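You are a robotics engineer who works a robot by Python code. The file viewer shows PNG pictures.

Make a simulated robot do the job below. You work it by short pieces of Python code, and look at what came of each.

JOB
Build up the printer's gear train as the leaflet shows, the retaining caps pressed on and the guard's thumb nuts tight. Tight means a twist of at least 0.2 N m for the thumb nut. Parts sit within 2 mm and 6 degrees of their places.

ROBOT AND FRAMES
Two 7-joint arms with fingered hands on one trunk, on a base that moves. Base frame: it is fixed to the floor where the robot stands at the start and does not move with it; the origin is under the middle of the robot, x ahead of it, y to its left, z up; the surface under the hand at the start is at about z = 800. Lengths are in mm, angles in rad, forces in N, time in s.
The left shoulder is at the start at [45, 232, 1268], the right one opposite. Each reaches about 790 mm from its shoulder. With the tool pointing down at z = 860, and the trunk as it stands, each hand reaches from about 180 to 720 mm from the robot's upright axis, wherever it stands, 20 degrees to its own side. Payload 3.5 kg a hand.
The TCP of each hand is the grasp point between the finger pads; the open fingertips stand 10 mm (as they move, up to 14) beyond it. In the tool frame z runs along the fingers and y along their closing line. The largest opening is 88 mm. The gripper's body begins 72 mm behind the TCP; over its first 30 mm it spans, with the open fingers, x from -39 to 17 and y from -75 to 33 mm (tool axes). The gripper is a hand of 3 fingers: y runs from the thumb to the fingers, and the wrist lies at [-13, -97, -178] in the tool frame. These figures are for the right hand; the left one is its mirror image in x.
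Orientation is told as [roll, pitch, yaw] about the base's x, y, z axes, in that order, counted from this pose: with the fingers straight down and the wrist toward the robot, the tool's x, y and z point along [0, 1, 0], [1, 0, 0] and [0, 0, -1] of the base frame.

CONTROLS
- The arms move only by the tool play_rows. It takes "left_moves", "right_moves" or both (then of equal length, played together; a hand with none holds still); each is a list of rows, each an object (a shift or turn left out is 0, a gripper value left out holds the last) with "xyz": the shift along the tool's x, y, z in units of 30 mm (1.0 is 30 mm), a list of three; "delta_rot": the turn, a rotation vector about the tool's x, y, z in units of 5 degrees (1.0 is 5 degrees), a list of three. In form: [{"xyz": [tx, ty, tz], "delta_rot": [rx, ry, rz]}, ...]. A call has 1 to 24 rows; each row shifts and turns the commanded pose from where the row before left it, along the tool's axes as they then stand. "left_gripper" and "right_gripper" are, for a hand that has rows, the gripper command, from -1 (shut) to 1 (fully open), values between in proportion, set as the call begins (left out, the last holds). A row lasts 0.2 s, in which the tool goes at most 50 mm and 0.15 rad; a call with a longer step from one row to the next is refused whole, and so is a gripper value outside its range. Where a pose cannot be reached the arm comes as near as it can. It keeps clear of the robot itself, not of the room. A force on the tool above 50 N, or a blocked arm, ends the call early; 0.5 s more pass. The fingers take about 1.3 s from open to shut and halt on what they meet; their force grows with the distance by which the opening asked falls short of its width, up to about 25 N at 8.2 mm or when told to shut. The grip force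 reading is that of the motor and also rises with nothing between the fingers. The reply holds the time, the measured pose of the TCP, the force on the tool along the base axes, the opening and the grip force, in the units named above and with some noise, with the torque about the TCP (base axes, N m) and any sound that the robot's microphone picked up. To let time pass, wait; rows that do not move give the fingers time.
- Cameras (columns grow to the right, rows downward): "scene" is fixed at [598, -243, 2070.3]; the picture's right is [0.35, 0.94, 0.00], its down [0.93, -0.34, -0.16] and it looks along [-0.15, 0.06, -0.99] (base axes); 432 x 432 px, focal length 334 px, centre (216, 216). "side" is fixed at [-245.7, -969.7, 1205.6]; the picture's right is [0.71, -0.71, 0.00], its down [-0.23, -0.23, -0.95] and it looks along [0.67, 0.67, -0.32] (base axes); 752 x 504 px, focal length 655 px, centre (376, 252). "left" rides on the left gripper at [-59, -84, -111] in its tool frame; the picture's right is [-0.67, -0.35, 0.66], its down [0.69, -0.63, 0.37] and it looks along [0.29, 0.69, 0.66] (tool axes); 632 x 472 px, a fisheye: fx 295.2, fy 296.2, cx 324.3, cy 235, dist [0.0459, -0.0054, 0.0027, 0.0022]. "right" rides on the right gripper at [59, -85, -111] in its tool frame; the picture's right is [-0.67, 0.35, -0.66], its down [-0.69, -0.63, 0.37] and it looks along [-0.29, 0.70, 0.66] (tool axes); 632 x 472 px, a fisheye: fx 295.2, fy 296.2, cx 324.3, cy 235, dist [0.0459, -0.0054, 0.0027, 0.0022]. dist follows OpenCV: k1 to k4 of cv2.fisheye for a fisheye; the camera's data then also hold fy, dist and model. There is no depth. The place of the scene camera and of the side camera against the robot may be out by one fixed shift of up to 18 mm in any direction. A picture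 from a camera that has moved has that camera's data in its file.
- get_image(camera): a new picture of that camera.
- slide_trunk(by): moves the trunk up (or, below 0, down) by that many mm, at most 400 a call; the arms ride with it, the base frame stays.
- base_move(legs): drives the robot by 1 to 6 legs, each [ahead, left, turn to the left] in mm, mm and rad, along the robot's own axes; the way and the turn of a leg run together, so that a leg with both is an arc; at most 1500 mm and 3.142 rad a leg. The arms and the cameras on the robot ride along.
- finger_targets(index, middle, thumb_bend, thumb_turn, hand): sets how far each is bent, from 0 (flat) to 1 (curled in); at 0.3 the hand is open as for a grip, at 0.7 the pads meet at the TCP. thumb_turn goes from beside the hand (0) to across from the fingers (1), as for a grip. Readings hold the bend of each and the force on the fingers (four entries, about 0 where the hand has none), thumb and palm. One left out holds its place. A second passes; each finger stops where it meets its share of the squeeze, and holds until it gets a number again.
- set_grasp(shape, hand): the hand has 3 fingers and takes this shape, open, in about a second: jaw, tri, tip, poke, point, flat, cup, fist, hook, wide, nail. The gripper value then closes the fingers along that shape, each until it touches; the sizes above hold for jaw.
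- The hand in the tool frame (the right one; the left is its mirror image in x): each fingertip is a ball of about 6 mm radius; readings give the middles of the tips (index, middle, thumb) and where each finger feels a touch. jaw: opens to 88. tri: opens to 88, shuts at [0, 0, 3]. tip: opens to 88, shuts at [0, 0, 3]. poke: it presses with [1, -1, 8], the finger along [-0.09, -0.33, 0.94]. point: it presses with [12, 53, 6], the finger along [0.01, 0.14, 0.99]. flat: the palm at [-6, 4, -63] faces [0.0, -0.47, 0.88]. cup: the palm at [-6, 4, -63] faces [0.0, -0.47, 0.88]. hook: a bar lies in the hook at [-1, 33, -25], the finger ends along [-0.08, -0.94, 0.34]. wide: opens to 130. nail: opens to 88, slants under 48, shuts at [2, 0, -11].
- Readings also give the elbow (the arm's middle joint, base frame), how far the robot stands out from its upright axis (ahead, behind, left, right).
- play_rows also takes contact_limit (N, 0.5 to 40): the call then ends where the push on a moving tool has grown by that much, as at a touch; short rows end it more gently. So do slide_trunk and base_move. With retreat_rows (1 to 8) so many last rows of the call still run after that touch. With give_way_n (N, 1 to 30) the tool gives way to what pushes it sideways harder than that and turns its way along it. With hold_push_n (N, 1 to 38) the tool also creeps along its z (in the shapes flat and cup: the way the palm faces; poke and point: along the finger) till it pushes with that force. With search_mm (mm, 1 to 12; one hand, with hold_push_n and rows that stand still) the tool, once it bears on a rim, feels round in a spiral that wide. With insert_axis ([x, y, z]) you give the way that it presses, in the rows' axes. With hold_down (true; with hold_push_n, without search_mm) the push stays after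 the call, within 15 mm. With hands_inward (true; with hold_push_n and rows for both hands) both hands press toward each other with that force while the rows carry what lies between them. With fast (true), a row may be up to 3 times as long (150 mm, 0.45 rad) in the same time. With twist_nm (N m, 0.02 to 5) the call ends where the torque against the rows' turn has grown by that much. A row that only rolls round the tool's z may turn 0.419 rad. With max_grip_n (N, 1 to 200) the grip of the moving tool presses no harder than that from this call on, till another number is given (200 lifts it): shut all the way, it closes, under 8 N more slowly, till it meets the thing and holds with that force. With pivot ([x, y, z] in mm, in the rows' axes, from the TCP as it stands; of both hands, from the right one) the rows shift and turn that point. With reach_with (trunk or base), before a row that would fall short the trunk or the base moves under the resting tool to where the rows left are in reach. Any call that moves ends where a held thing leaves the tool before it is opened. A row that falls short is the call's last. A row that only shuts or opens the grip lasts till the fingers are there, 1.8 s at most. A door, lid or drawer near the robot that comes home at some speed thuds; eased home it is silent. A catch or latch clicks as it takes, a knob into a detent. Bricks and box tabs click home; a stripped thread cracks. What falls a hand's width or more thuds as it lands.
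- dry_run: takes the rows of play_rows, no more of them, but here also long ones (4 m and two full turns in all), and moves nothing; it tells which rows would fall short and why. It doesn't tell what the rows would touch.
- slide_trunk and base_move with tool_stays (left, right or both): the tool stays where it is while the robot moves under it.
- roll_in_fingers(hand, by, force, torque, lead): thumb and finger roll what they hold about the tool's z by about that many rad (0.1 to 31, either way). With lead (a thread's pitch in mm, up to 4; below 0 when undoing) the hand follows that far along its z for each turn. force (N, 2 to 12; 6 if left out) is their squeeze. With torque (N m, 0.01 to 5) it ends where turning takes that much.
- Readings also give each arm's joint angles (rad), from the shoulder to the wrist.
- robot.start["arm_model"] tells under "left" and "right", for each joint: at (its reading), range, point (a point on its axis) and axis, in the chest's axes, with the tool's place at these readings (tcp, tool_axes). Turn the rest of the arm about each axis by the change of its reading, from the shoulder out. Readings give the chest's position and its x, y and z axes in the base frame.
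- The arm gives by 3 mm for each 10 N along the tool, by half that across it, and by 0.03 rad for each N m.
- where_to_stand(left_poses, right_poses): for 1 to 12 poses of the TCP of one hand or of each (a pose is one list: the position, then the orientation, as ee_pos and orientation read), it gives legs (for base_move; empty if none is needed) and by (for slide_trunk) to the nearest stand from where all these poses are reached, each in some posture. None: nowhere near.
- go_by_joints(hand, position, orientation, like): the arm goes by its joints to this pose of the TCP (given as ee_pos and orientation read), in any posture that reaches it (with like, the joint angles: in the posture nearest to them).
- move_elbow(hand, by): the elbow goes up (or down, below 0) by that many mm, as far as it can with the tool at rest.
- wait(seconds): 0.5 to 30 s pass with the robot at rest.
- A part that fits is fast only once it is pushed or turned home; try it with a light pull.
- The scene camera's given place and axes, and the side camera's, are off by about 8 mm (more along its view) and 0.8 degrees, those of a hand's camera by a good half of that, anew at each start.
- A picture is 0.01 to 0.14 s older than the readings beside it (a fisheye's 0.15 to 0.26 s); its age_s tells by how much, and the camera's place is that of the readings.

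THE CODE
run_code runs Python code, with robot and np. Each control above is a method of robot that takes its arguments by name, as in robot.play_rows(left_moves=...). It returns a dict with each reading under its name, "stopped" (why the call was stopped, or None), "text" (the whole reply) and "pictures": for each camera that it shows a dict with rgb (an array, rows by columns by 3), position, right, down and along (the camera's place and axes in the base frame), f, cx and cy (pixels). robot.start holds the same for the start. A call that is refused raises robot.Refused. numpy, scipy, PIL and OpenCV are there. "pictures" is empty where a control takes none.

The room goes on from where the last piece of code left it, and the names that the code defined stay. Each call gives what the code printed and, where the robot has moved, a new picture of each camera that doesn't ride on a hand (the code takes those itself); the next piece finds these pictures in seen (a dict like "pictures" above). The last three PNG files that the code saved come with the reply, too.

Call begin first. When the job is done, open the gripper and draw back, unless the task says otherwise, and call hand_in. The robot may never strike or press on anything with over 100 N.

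Request:
begin()

```text
The code runs in /workdir/runs/start0.
time: 0.0
left_ee_pos: [467.0, -22.4, 1167.6]
left_orientation: [-0.001, 0.0, 0.002]
left_wrist_force: [0.0, -0.1, 0.2]
left_moment: [0.01, 0.0, 0.01]
left_opening: 87.5
left_grasp_force: 0.0
left_shape: jaw
left_bend: [0.3, 0.3, 0.3, 0.97]
left_finger forces: [0.1, 0.0, 0.0, 0.0, 0.0, 0.0]
left_fingertips: [[-3.5, 48.6, 2.1], [9.2, 49.7, 3.3], [0.0, -49.4, 1.1]]
left_joint angles: [1.997, 0.656, -1.52, 1.799, 1.806, -1.62, 2.112]
left_elbow: [316.6, 271.1, 1393.4]
right_ee_pos: [335.2, -424.0, 1083.6]
right_orientation: [0.001, 0.001, 0.0]
right_wrist_force: [0.1, 0.5, 0.0]
right_moment: [-0.01, 0.02, -0.01]
right_opening: 87.2
right_grasp_force: 0.0
right_shape: jaw
right_bend: [0.3, 0.3, 0.3, 0.97]
right_finger forces: [0.0, 0.1, 0.0, 0.1, 0.0, 0.0]
right_fingertips: [[5.1, 49.3, 2.2], [-8.5, 49.7, 2.7], [0.1, -50.0, 1.0]]
right_joint angles: [0.072, 2.546, -0.646, 2.323, 0.541, -0.038, 1.789]
right_elbow: [49.6, -424.8, 1483.5]
trunk travel left (down, up): [-318.0, 136.0]
robot x, y, heading: [0.5, 1.3, -0.004]
stands out: [531.0, 230.0, 324.0, 504.0]
chest position: [-13.5, -1.4, 1242.8]
chest axes: [[0.9986, 0.0001, -0.0528], [0.0, 1.0, 0.0013], [0.0528, -0.0013, 0.9986]]
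at 0 s; pictures: scene, side
```

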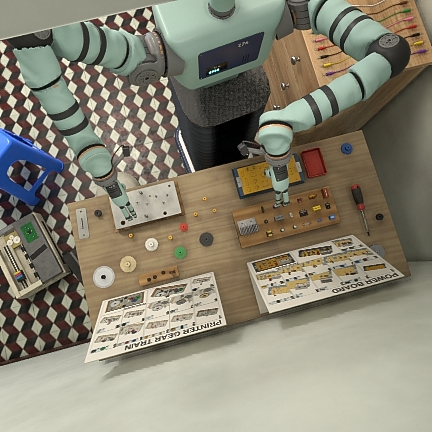

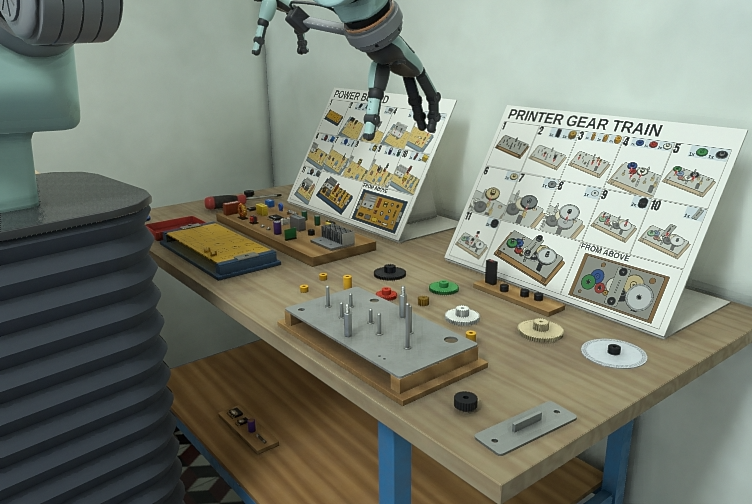

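```python
from PIL import Image
import cv2, json
print(robot.start.keys())
print(robot.start['arm_model'])
def save(p,name,scale=1,crop=None):
    a=p['rgb'] if isinstance(p,dict) else p
    im=Image.fromarray(np.asarray(a).astype(np.uint8))
    if crop: im=im.crop(crop)
    if scale!=1: im=im.resize((int(im.width*scale),int(im.height*scale)),Image.LANCZOS)
    im.save(name)
r=robot.get_image(camera='right')
print(r.keys(), r['text'])
p=r['pictures']['right']
print({k:v for k,v in p.items() if k!='rgb'})
save(p,'r.png',2)
save(robot.start['pictures']['side'],'s.png',4,(440,90,752,350))
save(robot.start['pictures']['scene'],'sc.png',6,(60,160,250,370))
```

```text
dict_keys(['stopped', 'text', 'time', 'left_ee_pos', 'left_orientation', 'left_wrist_force', 'left_moment', 'left_opening', 'left_grasp_force', 'left_shape', 'left_bend', 'left_finger forces', 'left_fingertips', 'left_joint angles', 'left_elbow', 'right_ee_pos', 'right_orientation', 'right_wrist_force', 'right_moment', 'right_opening', 'right_grasp_force', 'right_shape', 'right_bend', 'right_finger forces', 'right_fingertips', 'right_joint angles', 'right_elbow', 'trunk travel left (down, up)', 'robot x, y, heading', 'stands out', 'chest position', 'chest axes', 'pictures', 'arm_model'])
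{'left': {'at': [1.99735, 0.65607, -1.52001, 1.79978, 1.80589, -1.61879, 2.1115], 'range': [[-1.15192, 2.96706], [-0.40143, 2.56563], [-2.56563, 2.56563], [0.03491, 2.51327], [-2.86234, 2.86234], [-2.86234, 2.86234], [-3.00197, 3.00197]], 'point': [[37.6, 174.6, 0.9], [55.7, 233.7, 27.7], [132.7, 253.5, 70.6], [321.0, 272.2, 168.0], [355.6, 182.9, 162.6], [374.0, -6.7, 124.1], [409.4, -6.8, 82.0]], 'axis': [[0.0005, -0.9557, -0.2943], [-0.4154, -0.2679, 0.8693], [-0.8524, -0.219, -0.4748], [0.431, 0.2198, -0.8752], [-0.0949, 0.9755, 0.1983], [-0.8901, 0.4456, -0.0959], [-0.6437, 0.0014, 0.7653]], 'slides': [False, False, False, False, False, False, False], 'tcp': [480.3, -19.7, -48.3], 'tool_axes': [[0.0, 1.0, -0.0018], [0.9986, 0.0001, 0.0535], [0.0535, -0.0018, -0.9986]]}, 'right': {'at': [0.07156, 2.54591, -0.64577, 2.32234, 0.54035, -0.0377, 1.78844], 'range': [[-1.15192, 2.96706], [-0.40143, 2.56563], [-2.56563, 2.56563], [0.03491, 2.51327], [-2.86234, 2.86234], [-2.86234, 2.86234], [-3.00197, 3.00197]], 'point': [[37.6, -171.4, 1.3], [39.0, -238.8, 1.5], [34.9, -289.4, 76.2], [49.1, -421.4, 242.4], [122.9, -439.9, 184.0], [247.0, -433.9, 34.5], [282.4, -434.0, -7.6]], 'axis': [[-0.0006, -0.955, 0.2968], [-0.9973, -0.0211, -0.0701], [-0.0462, -0.5604, 0.8269], [0.5549, 0.6739, 0.4878], [0.6384, 0.031, -0.7691], [0.969, 0.1871, 0.1616], [0.6439, -0.001, -0.7651]], 'slides': [False, False, False, False, False, False, False], 'tcp': [353.3, -421.4, -137.9], 'tool_axes': [[0.0001, 1.0, -0.0012], [0.9986, 0.0, 0.0538], [0.0538, -0.0012, -0.9985]]}}
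dict_keys(['stopped', 'text', 'taken', 'pictures']) taken
{'position': array([ 250.7, -365.2, 1194.5]), 'right': array([ 0.3481, -0.6708,  0.6548]), 'down': array([-0.6295, -0.6849, -0.3669]), 'along': array([ 0.6947, -0.2844, -0.6607]), 'f': 295.2, 'cx': 324.3, 'cy': 235.0, 'fy': 296.2, 'dist': array([ 0.0459, -0.0054,  0.0027,  0.0022]), 'model': 'fisheye', 'age_s': 0.183}
at 0 s; pictures: r.png, s.png, sc.png
```

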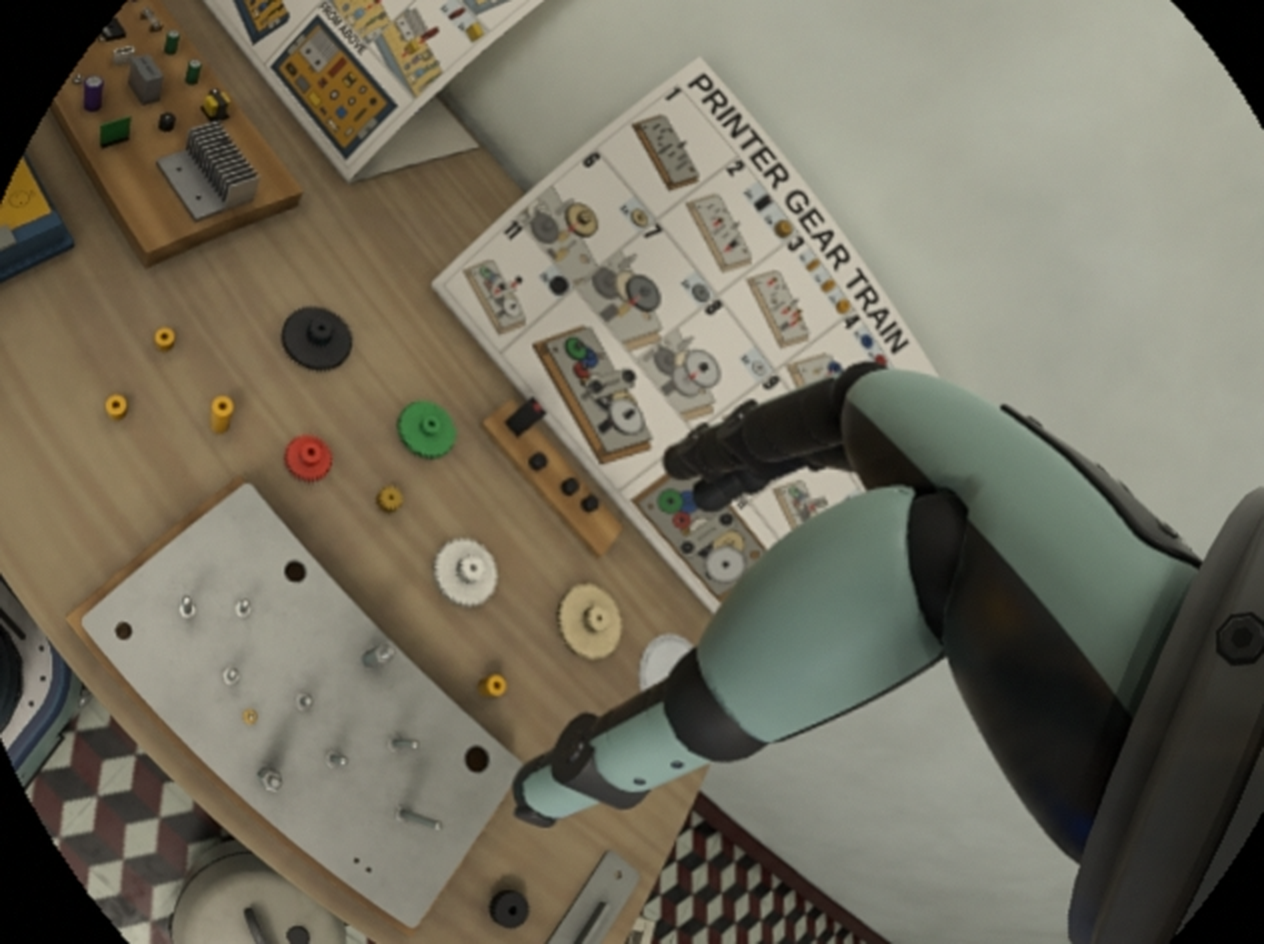

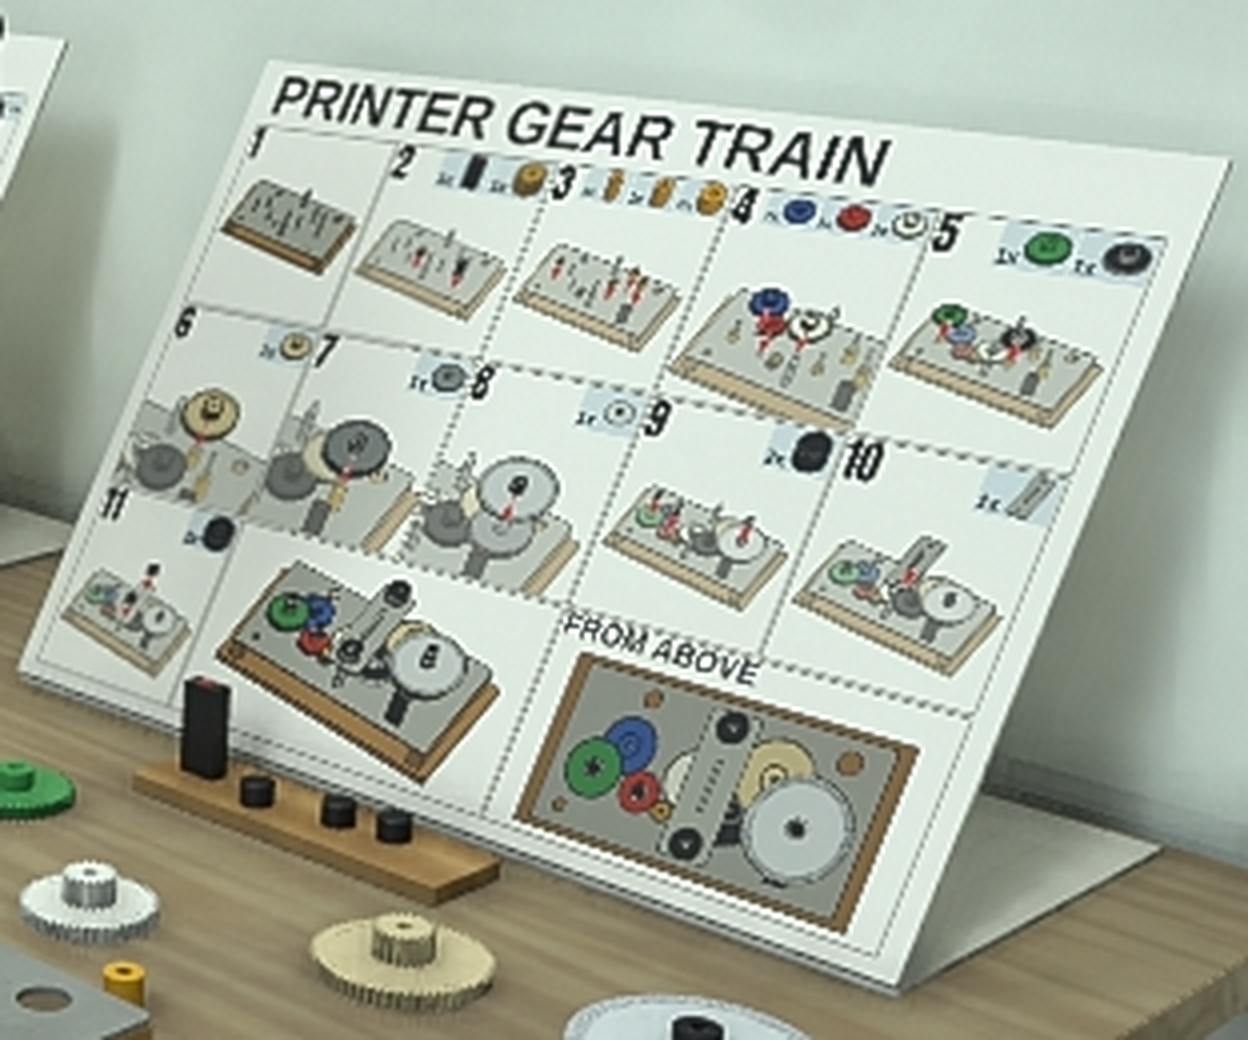

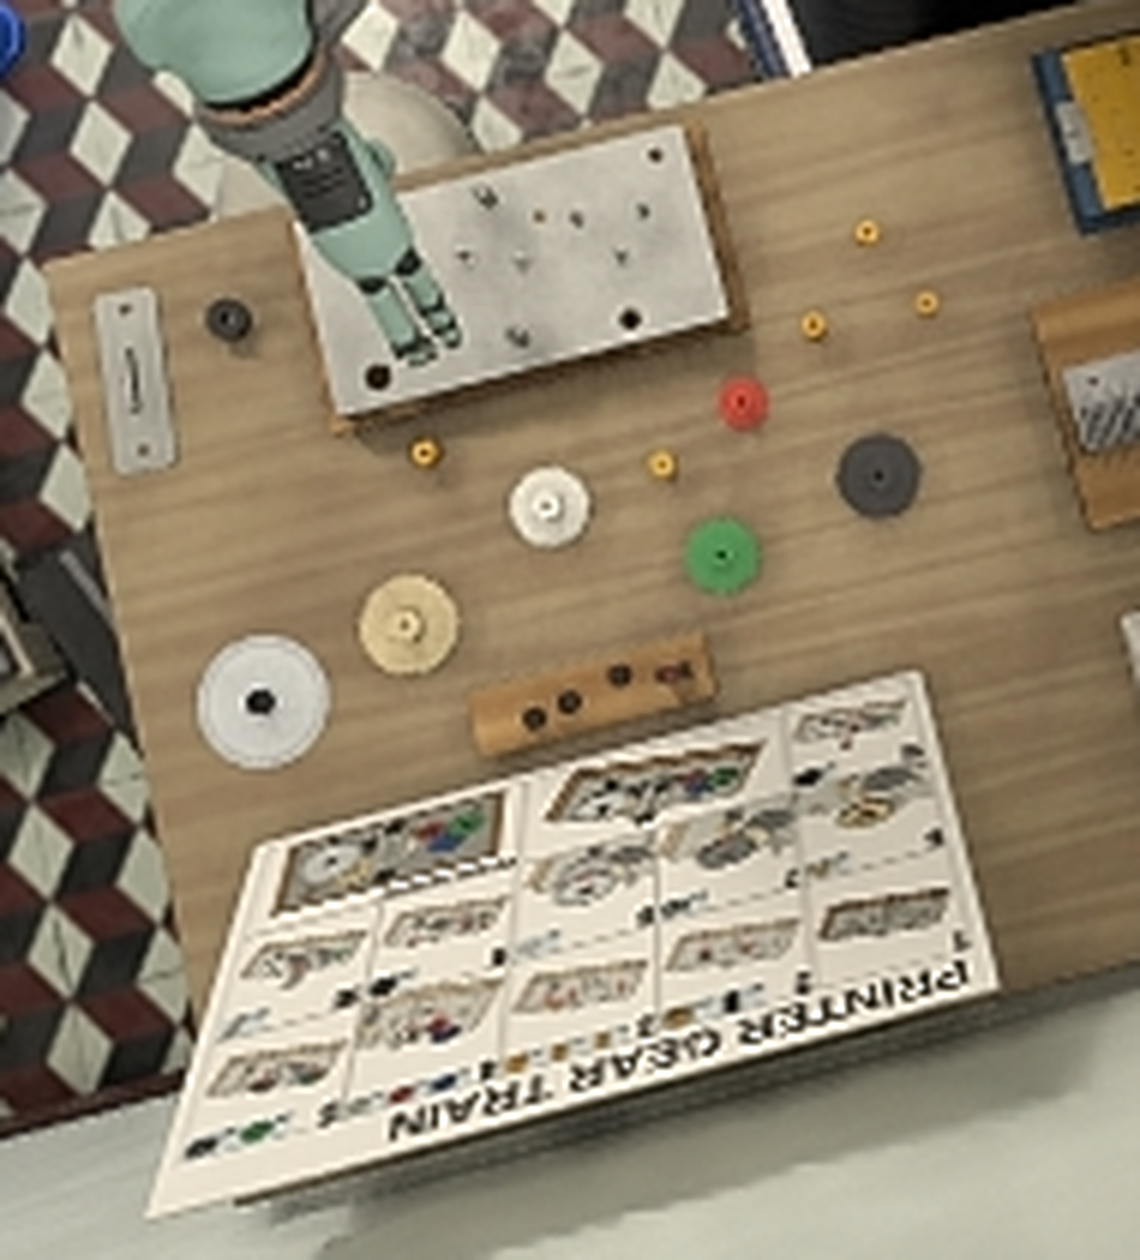

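```python
from scipy.spatial.transform import Rotation as Rot
import time, pickle
R0=np.array([[0,1,0],[1,0,0],[0,0,-1.]]).T
def ori2R(o): return Rot.from_euler('xyz',o).as_matrix()@R0
def R2ori(R): return Rot.from_matrix(R@R0.T).as_euler('xyz')
def ray(p,u,v):
    x=(u-p['cx'])/p['f']; y=(v-p['cy'])/p.get('fy',p['f'])
    if p.get('model')=='fisheye':
        td=np.hypot(x,y); k=p['dist']; t=td
        for _ in range(20):
            t=t-(t*(1+k[0]*t**2+k[1]*t**4+k[2]*t**6+k[3]*t**8)-td)/(1+3*k[0]*t**2+5*k[1]*t**4+7*k[2]*t**6+9*k[3]*t**8)
        s=np.sin(t)/max(td,1e-9); d=np.array([x*s,y*s,np.cos(t)])
    else: d=np.array([x,y,1.])
    w=d[0]*np.array(p['right'])+d[1]*np.array(p['down'])+d[2]*np.array(p['along'])
    return w/np.linalg.norm(w)
def onz(p,u,v,z):
    d=ray(p,u,v); o=np.array(p['position']); return o+d*(z-o[2])/d[2]
def proj(p,X):
    X=np.asarray(X,float); d=X-np.array(p['position'])
    x=d@np.array(p['right']); y=d@np.array(p['down']); z=d@np.array(p['along'])
    if p.get('model')=='fisheye':
        r=np.hypot(x,y); t=np.arctan2(r,z); k=p['dist']
        td=t*(1+k[0]*t**2+k[1]*t**4+k[2]*t**6+k[3]*t**8); s=td/np.maximum(r,1e-9)
        return np.stack([p['cx']+p['f']*x*s,p['cy']+p['fy']*y*s],-1)
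    return np.stack([p['cx']+p['f']*x/z,p['cy']+p['f']*y/z],-1)
def tri(obs):
    A=np.zeros((3,3));b=np.zeros(3)
    for p,u,v in obs:
        d=ray(p,u,v);M=np.eye(3)-np.outer(d,d);A+=M;b+=M@np.array(p['position'])
    X=np.linalg.solve(A,b)
    return X,[np.round(proj(p,X)-[u,v],1) for p,u,v in obs]
np.set_printoptions(precision=2,suppress=True,linewidth=160)
sc=robot.start['pictures']['scene']; sd=robot.start['pictures']['side']; p0=p
def s6(x,y): return (60+x/6-0.5,160+y/6-0.5)
for n,(x,y) in dict(guard=(135,380),nut=(230,320),big=(262,702),beige=(408,624),white=(548,506),brass=(662,464),red=(742,402),green=(722,555),black=(878,476),sp1=(425,453),sp2=(813,325),sp3=(867,232),sp4=(927,303),cap1=(535,718),cap2=(570,701),cap3=(620,675),sensor=(675,672),tblc=(45,262),tblc2=(700,100),leafBL=(920,672),leafBR=(258,845)).items():
    print(n,onz(sc,*s6(x,y),805))
print('leaf TL',tri([(sc,*s6(998,990)),(sd,440+268/4,90+60/4),(p0,700/2,58/2)]))
print('leaf TR',tri([(sc,*s6(148,1215)),(sd,440+1232/4,90+158/4)]))
print('leaf BL',tri([(sc,*s6(920,672)),(sd,440+18/4,90+675/4),(p0,433/2,285/2)]))
print('leaf BR',tri([(sc,*s6(258,845)),(sd,440+897/4,90+985/4)]))
for n,(x,y) in dict(blue=(347,148),nut2=(379,217),grey=(378,250),corner=(360,130),corner2=(411,274)).items(): print(n,onz(sc,x,y,805))
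save(sc,'sc.png',6,(220,120,420,320))
l=robot.get_image(camera='left')['pictures']['left']; save(l,'l.png',2)
save(sd,'s.png',3,(140,170,480,480))
```

```text
guard [ 253.75 -661.83  805.  ]
nut [ 237.79 -593.53  805.  ]
big [ 475.19 -646.42  805.  ]
beige [ 461.21 -546.47  805.  ]
white [ 421.89 -440.77  805.  ]
brass [ 421.92 -364.58  805.  ]
red [ 402.33 -303.84  805.  ]
green [ 489.32 -348.1   805.  ]
black [ 476.88 -238.99  805.  ]
sp1 [ 362.81 -503.08  805.  ]
sp2 [ 371.38 -244.59  805.  ]
sp3 [ 326.33 -191.24  805.  ]
sp4 [ 383.48 -171.18  805.  ]
cap1 [ 543.77 -490.5   805.  ]
cap2 [ 541.53 -466.79  805.  ]
cap3 [ 537.31 -432.46  805.  ]
sensor [ 547.54 -399.74  805.  ]
tblc [ 159.95 -693.89  805.  ]
tblc2 [ 205.68 -263.05  805.  ]
leafBL [ 600.89 -256.67  805.  ]
leafBR [ 557.04 -674.63  805.  ]
leaf TL (array([ 760.16, -280.93, 1076.39]), [array([-2.5,  3.4]), array([-6.7,  2.3]), array([ 1.1, -1.5])])
leaf TR (array([ 713.11, -692.14, 1078.33]), [array([-3.7,  3. ]), array([-9.5,  3.1])])
leaf BL (array([ 609.96, -267.8 ,  822.78]), [array([-2. ,  3.4]), array([-7.9, -0.4]), array([-0.4,  0. ])])
leaf BR (array([ 562.56, -678.61,  825.85]), [array([-2.5,  2.4]), array([-9.5,  1.1])])
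blue [333.65 410.48 805.  ]
nut2 [630.26 412.55 805.  ]
grey [743.77 355.79 805.  ]
corner [282.77 490.01 805.  ]
corner2 [868.13 433.65 805.  ]
at 0 s; pictures: sc.png, l.png, s.png
```

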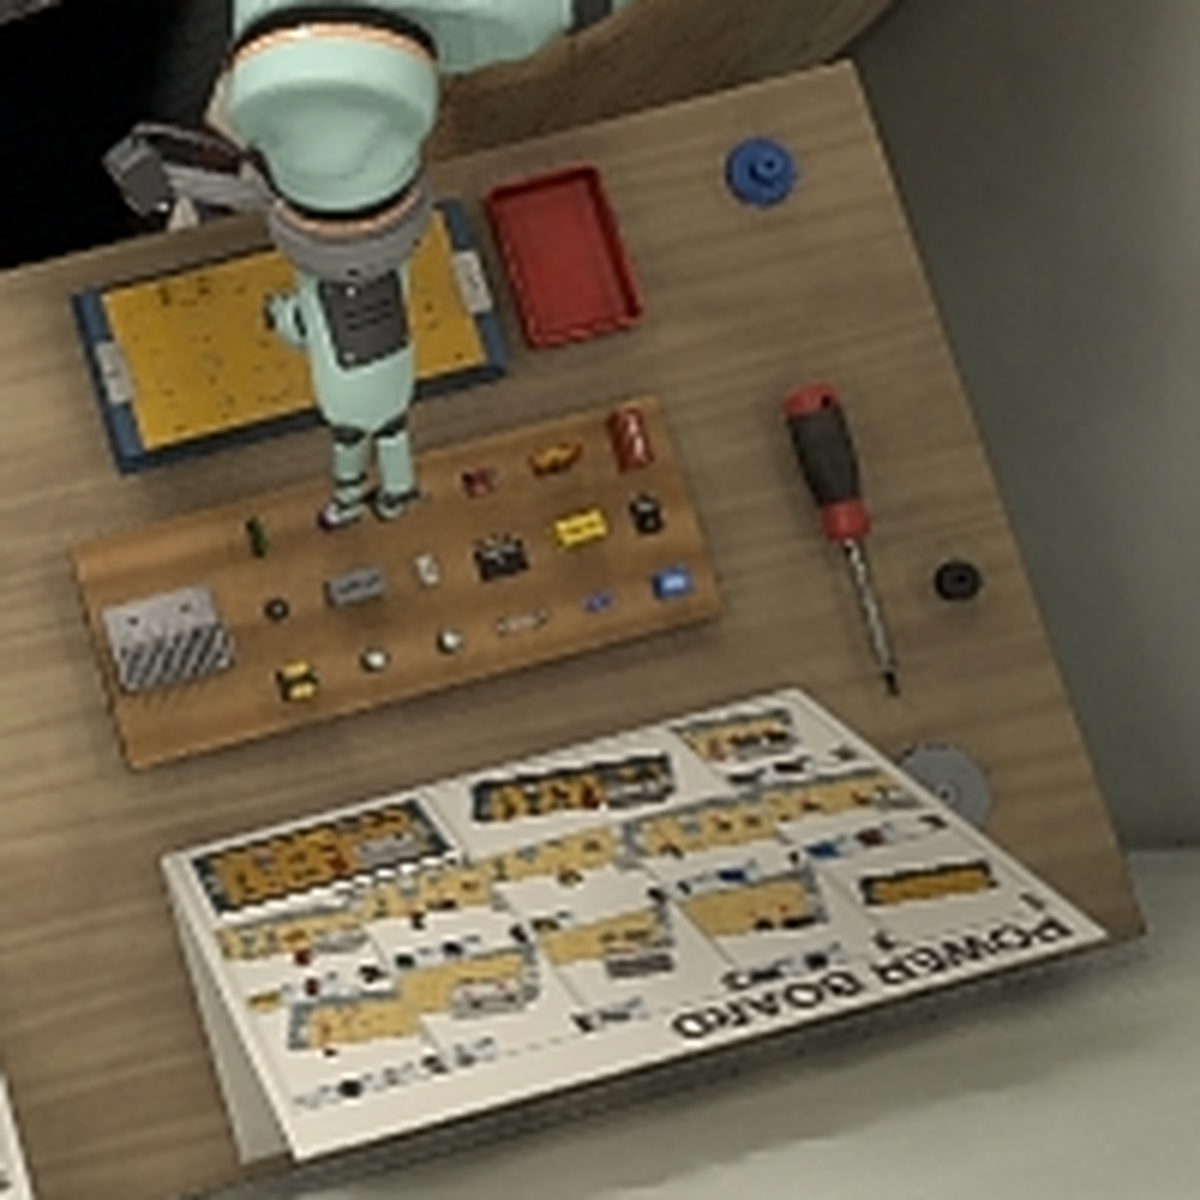

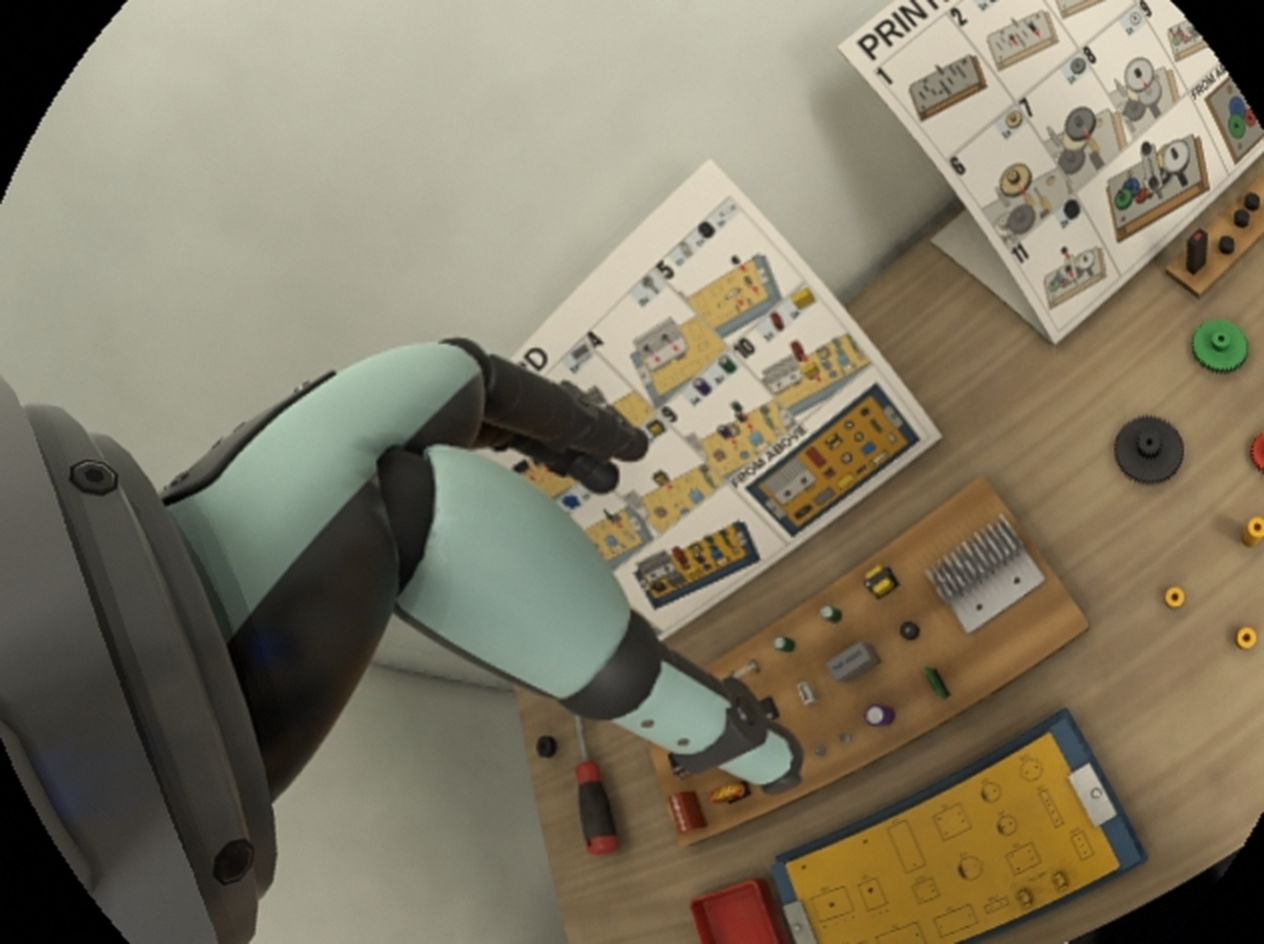

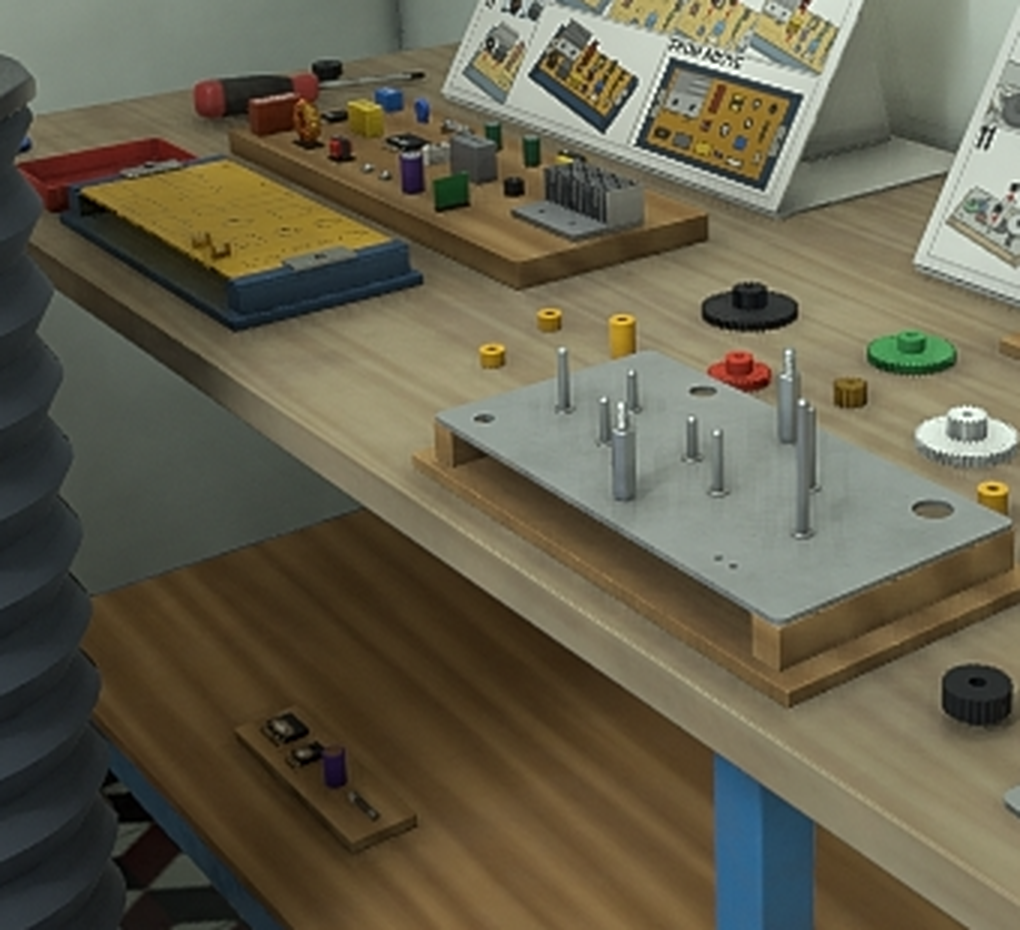

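```python
S=dict(robot.start)
def upd(r):
    for k,v in r.items():
        if k not in('pictures',): S[k]=v
    return r
def pose(h): return np.array(S[h+'_ee_pos'],float), ori2R(S[h+'_orientation'])
def rows_to(P0,Ra,P1,Rb,step=40,rstep=0.13,nmin=1):
    rv=Rot.from_matrix(Ra.T@Rb).as_rotvec()
    n=int(max(nmin,np.ceil(np.linalg.norm(P1-P0)/step),np.ceil(np.linalg.norm(rv)/rstep)))
    rows=[];R=Ra.copy();dR=Rot.from_rotvec(rv/n).as_matrix()
    for i in range(n):
        rows.append({'xyz':(R.T@(P1-P0)/n/30).tolist(),'delta_rot':(np.degrees(rv/n)/5).tolist()}); R=R@dR
    return rows
def play(h,rows,grip=None,**kw):
    a={h+'_moves':rows}
    if grip is not None: a[h+'_gripper']=float(grip)
    return upd(robot.play_rows(**a,**kw))
def st(h):
    print(h,'t',S['time'],'pos',S[h+'_ee_pos'],'ori',S[h+'_orientation'],'F',S[h+'_wrist_force'],'M',S[h+'_moment'],'open',S[h+'_opening'],'gf',S[h+'_grasp_force'],'stop',S.get('stopped'))
def move(h,P=None,R=None,step=40,rstep=0.13,grip=None,**kw):
    P0,Ra=pose(h)
    P=P0 if P is None else np.array(P,float); R=Ra if R is None else R
    rows=rows_to(P0,Ra,P,R,step,rstep)
    for i in range(0,len(rows),24):
        r=play(h,rows[i:i+24],grip,**kw)
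        if r['stopped']: print('STOP',r['stopped']); break
    return r
def dry(h,P,R):
    P0,Ra=pose(h); rows=rows_to(P0,Ra,np.array(P,float),R)
    if len(rows)>24: rows=rows_to(P0,Ra,np.array(P,float),R,1e9,1e9,24)
    return robot.dry_run(**{h+'_moves':rows})['text']
LOG=[]
def pic(h):
    p=robot.get_image(camera=h)['pictures'][h]
    if h in('left','right'):
        p['P'],p['R']=pose(h); p['h']=h; p['tips']=np.array(S[h+'_fingertips']); p['base']=S['robot x, y, heading']
    LOG.append(p); p['id']=len(LOG)-1
    return p
def Rz(a): return Rot.from_euler('z',a,degrees=True).as_matrix()
def Ry(a): return Rot.from_euler('y',a,degrees=True).as_matrix()
def Rx(a): return Rot.from_euler('x',a,degrees=True).as_matrix()
def rect(p,O,ex,ey,w,h,s):
    # picture of plane O+ex*u+ey*v, s px/mm
    u,v=np.meshgrid(np.arange(int(w*s))/s,np.arange(int(h*s))/s)
    X=np.array(O)+u[...,None]*np.array(ex)+v[...,None]*np.array(ey)
    m=proj(p,X).astype(np.float32)
    return cv2.remap(np.asarray(p['rgb']).astype(np.uint8),m[...,0],m[...,1],cv2.INTER_CUBIC)
P,R=pose('right')
CAMR=R.T@(p0['position']-P); print(CAMR)
TL=np.array([757,-281,1070.]);TR=np.array([710,-690,1070.]);BL=np.array([606,-265,812.])
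lx=(TR-TL)/np.linalg.norm(TR-TL); ly=BL-TL; ly-=lx*(ly@lx); ly/=np.linalg.norm(ly); ln=np.cross(lx,ly); print(lx,ly,ln)
def leafpose(u,v,dist,R,dtool=[0.15,0.8,0.58]):
    d=R@np.array(dtool); d/=np.linalg.norm(d)
    C=TL+u*lx+v*ly-d*dist
    P=C-R@CAMR
    tips=[P+R@np.array(t) for t in [[0,62,9],[20,62,9],[-24,62,9],[0,-57,9]]]
    return P,min((TL-t)@ln for t in tips),min(t[2] for t in tips),d@ln
Rl=Rz(-10)@Ry(-5)@R0
for uv in [(120,70),(300,70),(120,160),(300,160)]:
    o=leafpose(*uv,220,Rl); print(o, dry('right',o[0],Rl))
```

```text
[  58.91  -84.61 -110.76]
[-0.11 -0.99  0.  ] [-0.5   0.06 -0.86] [ 0.86 -0.1  -0.51]
(array([ 600.86, -470.61, 1018.55]), np.float64(32.28244860814103), np.float64(1004.614361947118), np.float64(0.9950922592570123)) every row is in reach
right fingertips at the last pose, as now bent (base frame): [[649.0, -474.0, 1023.0], [648.0, -487.0, 1022.0], [551.0, -461.0, 1015.0]]
(array([ 580.31, -649.44, 1018.55]), np.float64(32.28244860814106), np.float64(1004.614361947118), np.float64(0.9950922592570123)) every row is in reach
right fingertips at the last pose, as now bent (base frame): [[628.0, -652.0, 1023.0], [627.0, -666.0, 1022.0], [530.0, -640.0, 1015.0]]
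(array([ 555.51, -465.4 ,  940.98]), np.float64(32.282448608141074), np.float64(927.0500946377107), np.float64(0.9950922592570123)) every row is in reach
right fingertips at the last pose, as now bent (base frame): [[604.0, -468.0, 946.0], [602.0, -482.0, 945.0], [506.0, -456.0, 938.0]]
(array([ 534.96, -644.22,  940.98]), np.float64(32.28244860814112), np.float64(927.0500946377107), np.float64(0.9950922592570123)) every row is in reach
right fingertips at the last pose, as now bent (base frame): [[583.0, -647.0, 945.0], [582.0, -661.0, 945.0], [485.0, -635.0, 938.0]]
at 0 s; pictures: scene, side
```

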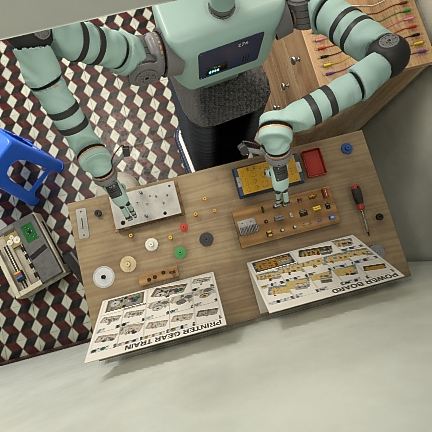

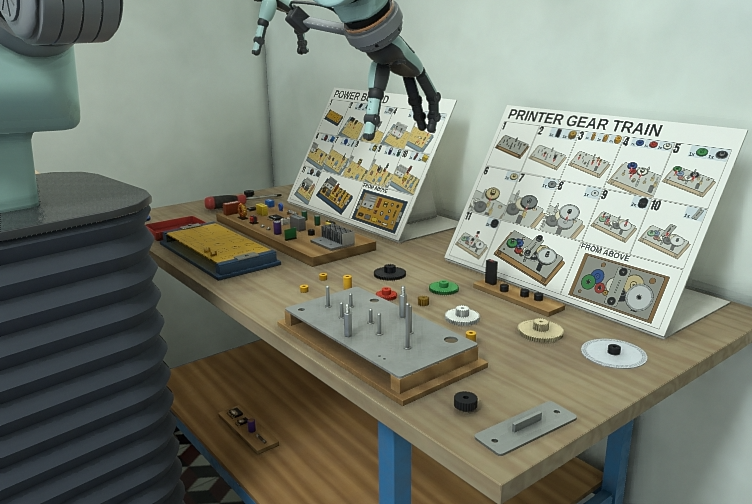

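```python
upd(robot.set_grasp(shape='fist',hand='right'))
o=leafpose(120,80,240,Rl)
move('right',o[0],Rl); st('right'); print(o[0],R2ori(Rl))
upd(robot.wait(seconds=0.5))
p=pic('right'); save(p,'a.png',2)
save(rect(p,TL-10*lx-10*ly,lx,ly,300,220,4.5),'b.png')
```

```text
right t 4.2 pos [579.3, -466.8, 1018.3] ori [0.005, -0.084, -0.171] F [0.8, 0.2, 0.0] M [-0.01, 0.0, 0.01] open 0.0 gf 0.1 stop None
[ 578.6  -470.04 1020.1 ] [-0.   -0.09 -0.17]
at 5 s; pictures: scene, side, a.png, b.png
```

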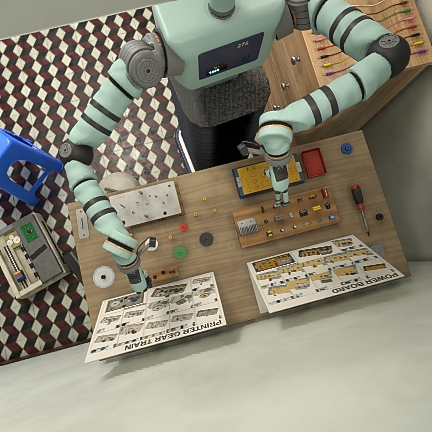

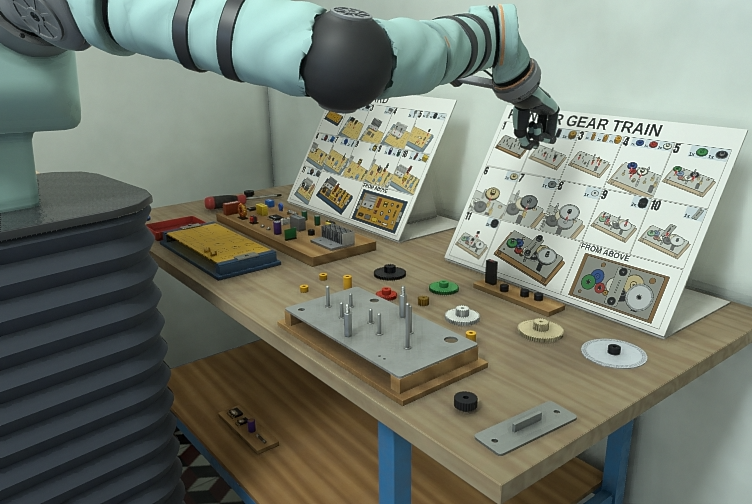

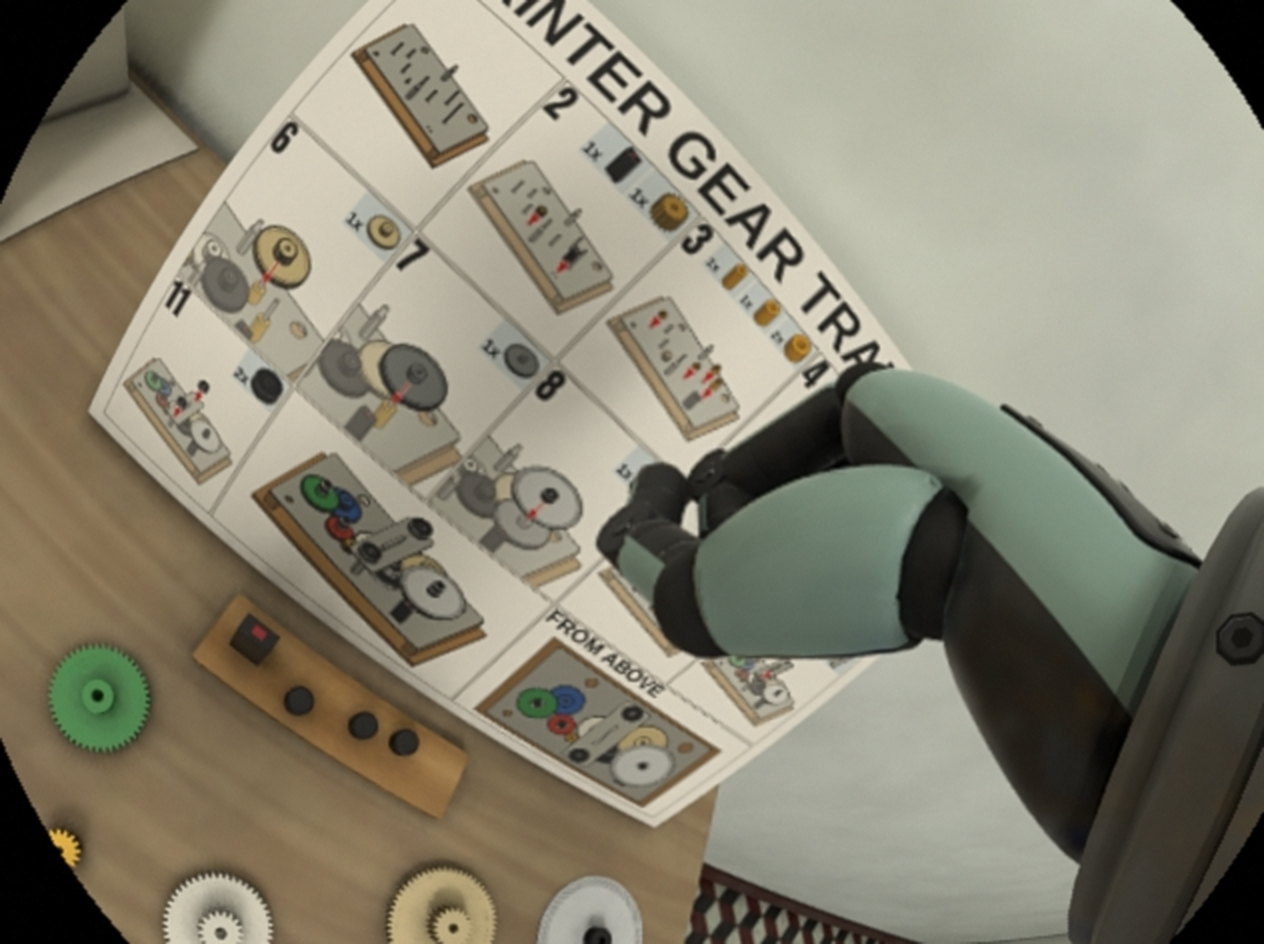

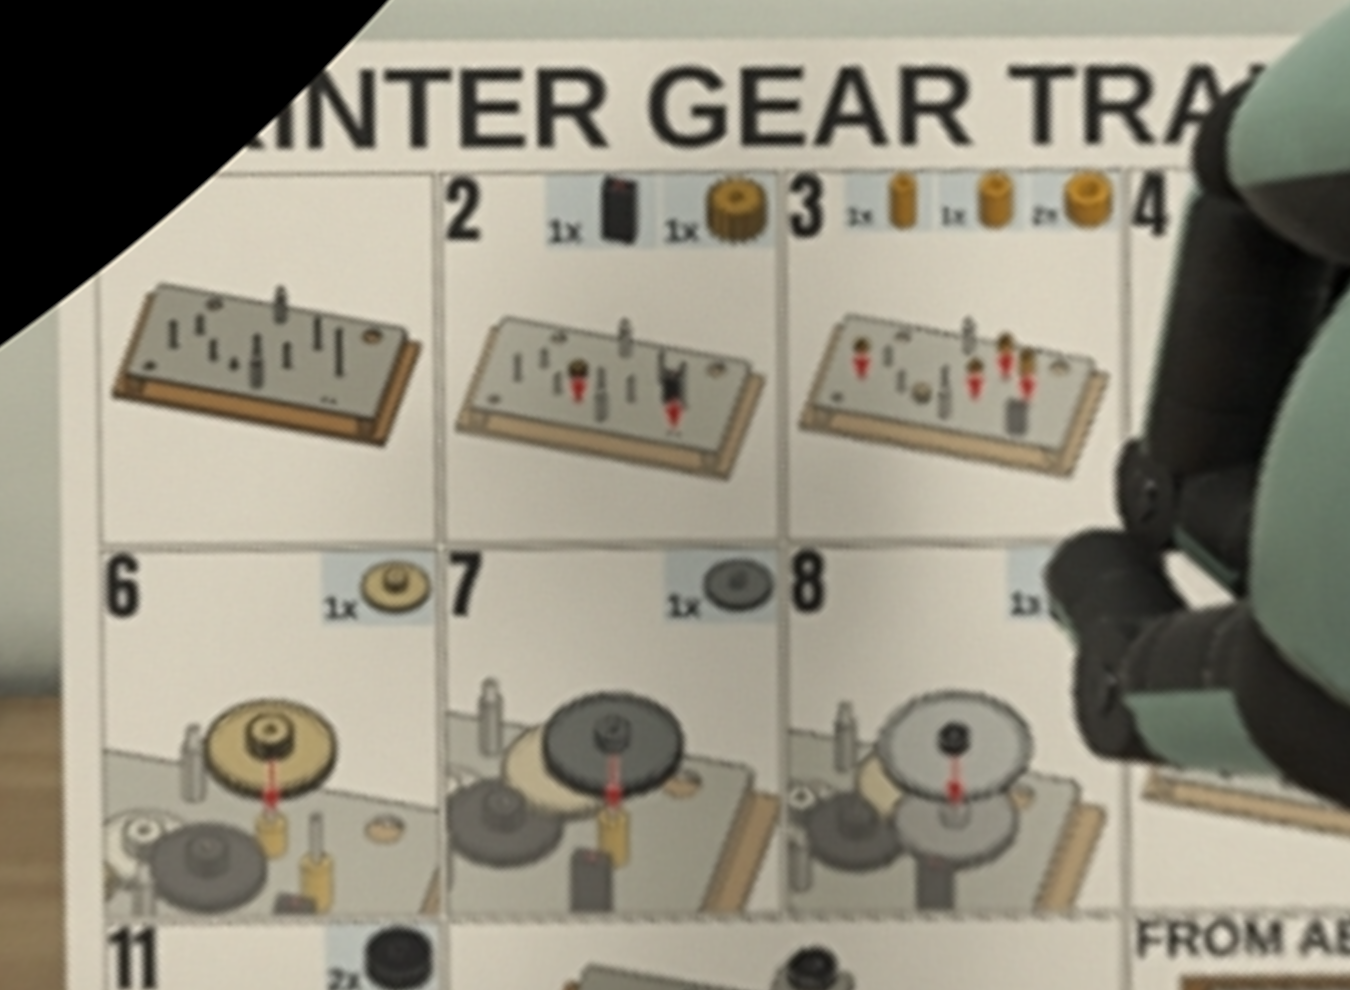

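```python
def h2(x,y): return ((x+0.5)/2-0.5,(y+0.5)/2-0.5)
print(tri([(p0,*h2(433,285)),(p,*h2(90,412))]))
print(tri([(p0,*h2(735,172)),(p,*h2(562,103))]))
print(tri([(p0,*h2(592,160)),(p,*h2(285,137))]))
for X in [tri([(p0,*h2(433,285)),(p,*h2(90,412))])[0],tri([(p0,*h2(735,172)),(p,*h2(562,103))])[0],tri([(p0,*h2(592,160)),(p,*h2(285,137))])[0]]:
    print((X-TL)@lx,(X-TL)@ly,(X-TL)@ln)
views=[]
for uv in [(150,85),(250,85),(350,85)]:
    o=leafpose(*uv,190,Rl)
    move('right',o[0],Rl); st('right')
    upd(robot.wait(seconds=0.5))
    views.append(pic('right'))
    if S['stopped']: break
save(rect(views[0],TL+70*lx+20*ly,lx,ly,180,110,8),'a.png')
save(rect(views[1],TL+160*lx+20*ly,lx,ly,180,110,8),'b.png')
save(rect(views[2],TL+230*lx+20*ly,lx,ly,180,190,7),'c.png')
```

```text
(array([ 619.97, -265.41,  812.79]), [array([0.1, 0.3]), array([-0.3, -0.5])])
(array([ 724.92, -371.88, 1040.01]), [array([-0.1,  0.1]), array([ 0.1, -0.2])])
(array([ 701.39, -287.26,  962.88]), [array([-0.2,  0.9]), array([ 0. , -1.8])])
0.15720969105479818 291.6234772801847 11.604881262898925
93.94340970524983 36.745815041482004 -3.313156243391339
12.570261452581024 119.97951798304074 7.339582976053103
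right t 5.7 pos [613.3, -500.0, 990.8] ori [-0.003, -0.086, -0.172] F [1.0, -0.7, 0.0] M [0.0, 0.01, 0.03] open 0.0 gf 0.0 stop None
right t 8.0 pos [600.1, -597.8, 993.6] ori [0.002, -0.082, -0.176] F [0.0, 0.2, 0.6] M [-0.04, -0.01, 0.01] open 0.0 gf 0.1 stop None
right t 9.4 pos [599.0, -628.9, 992.3] ori [0.001, -0.084, -0.176] F [-0.2, -0.4, -0.2] M [-0.01, 0.01, -0.01] open 0.0 gf 0.0 stop None
at 10 s; pictures: scene, side, a.png, b.png, c.png
```

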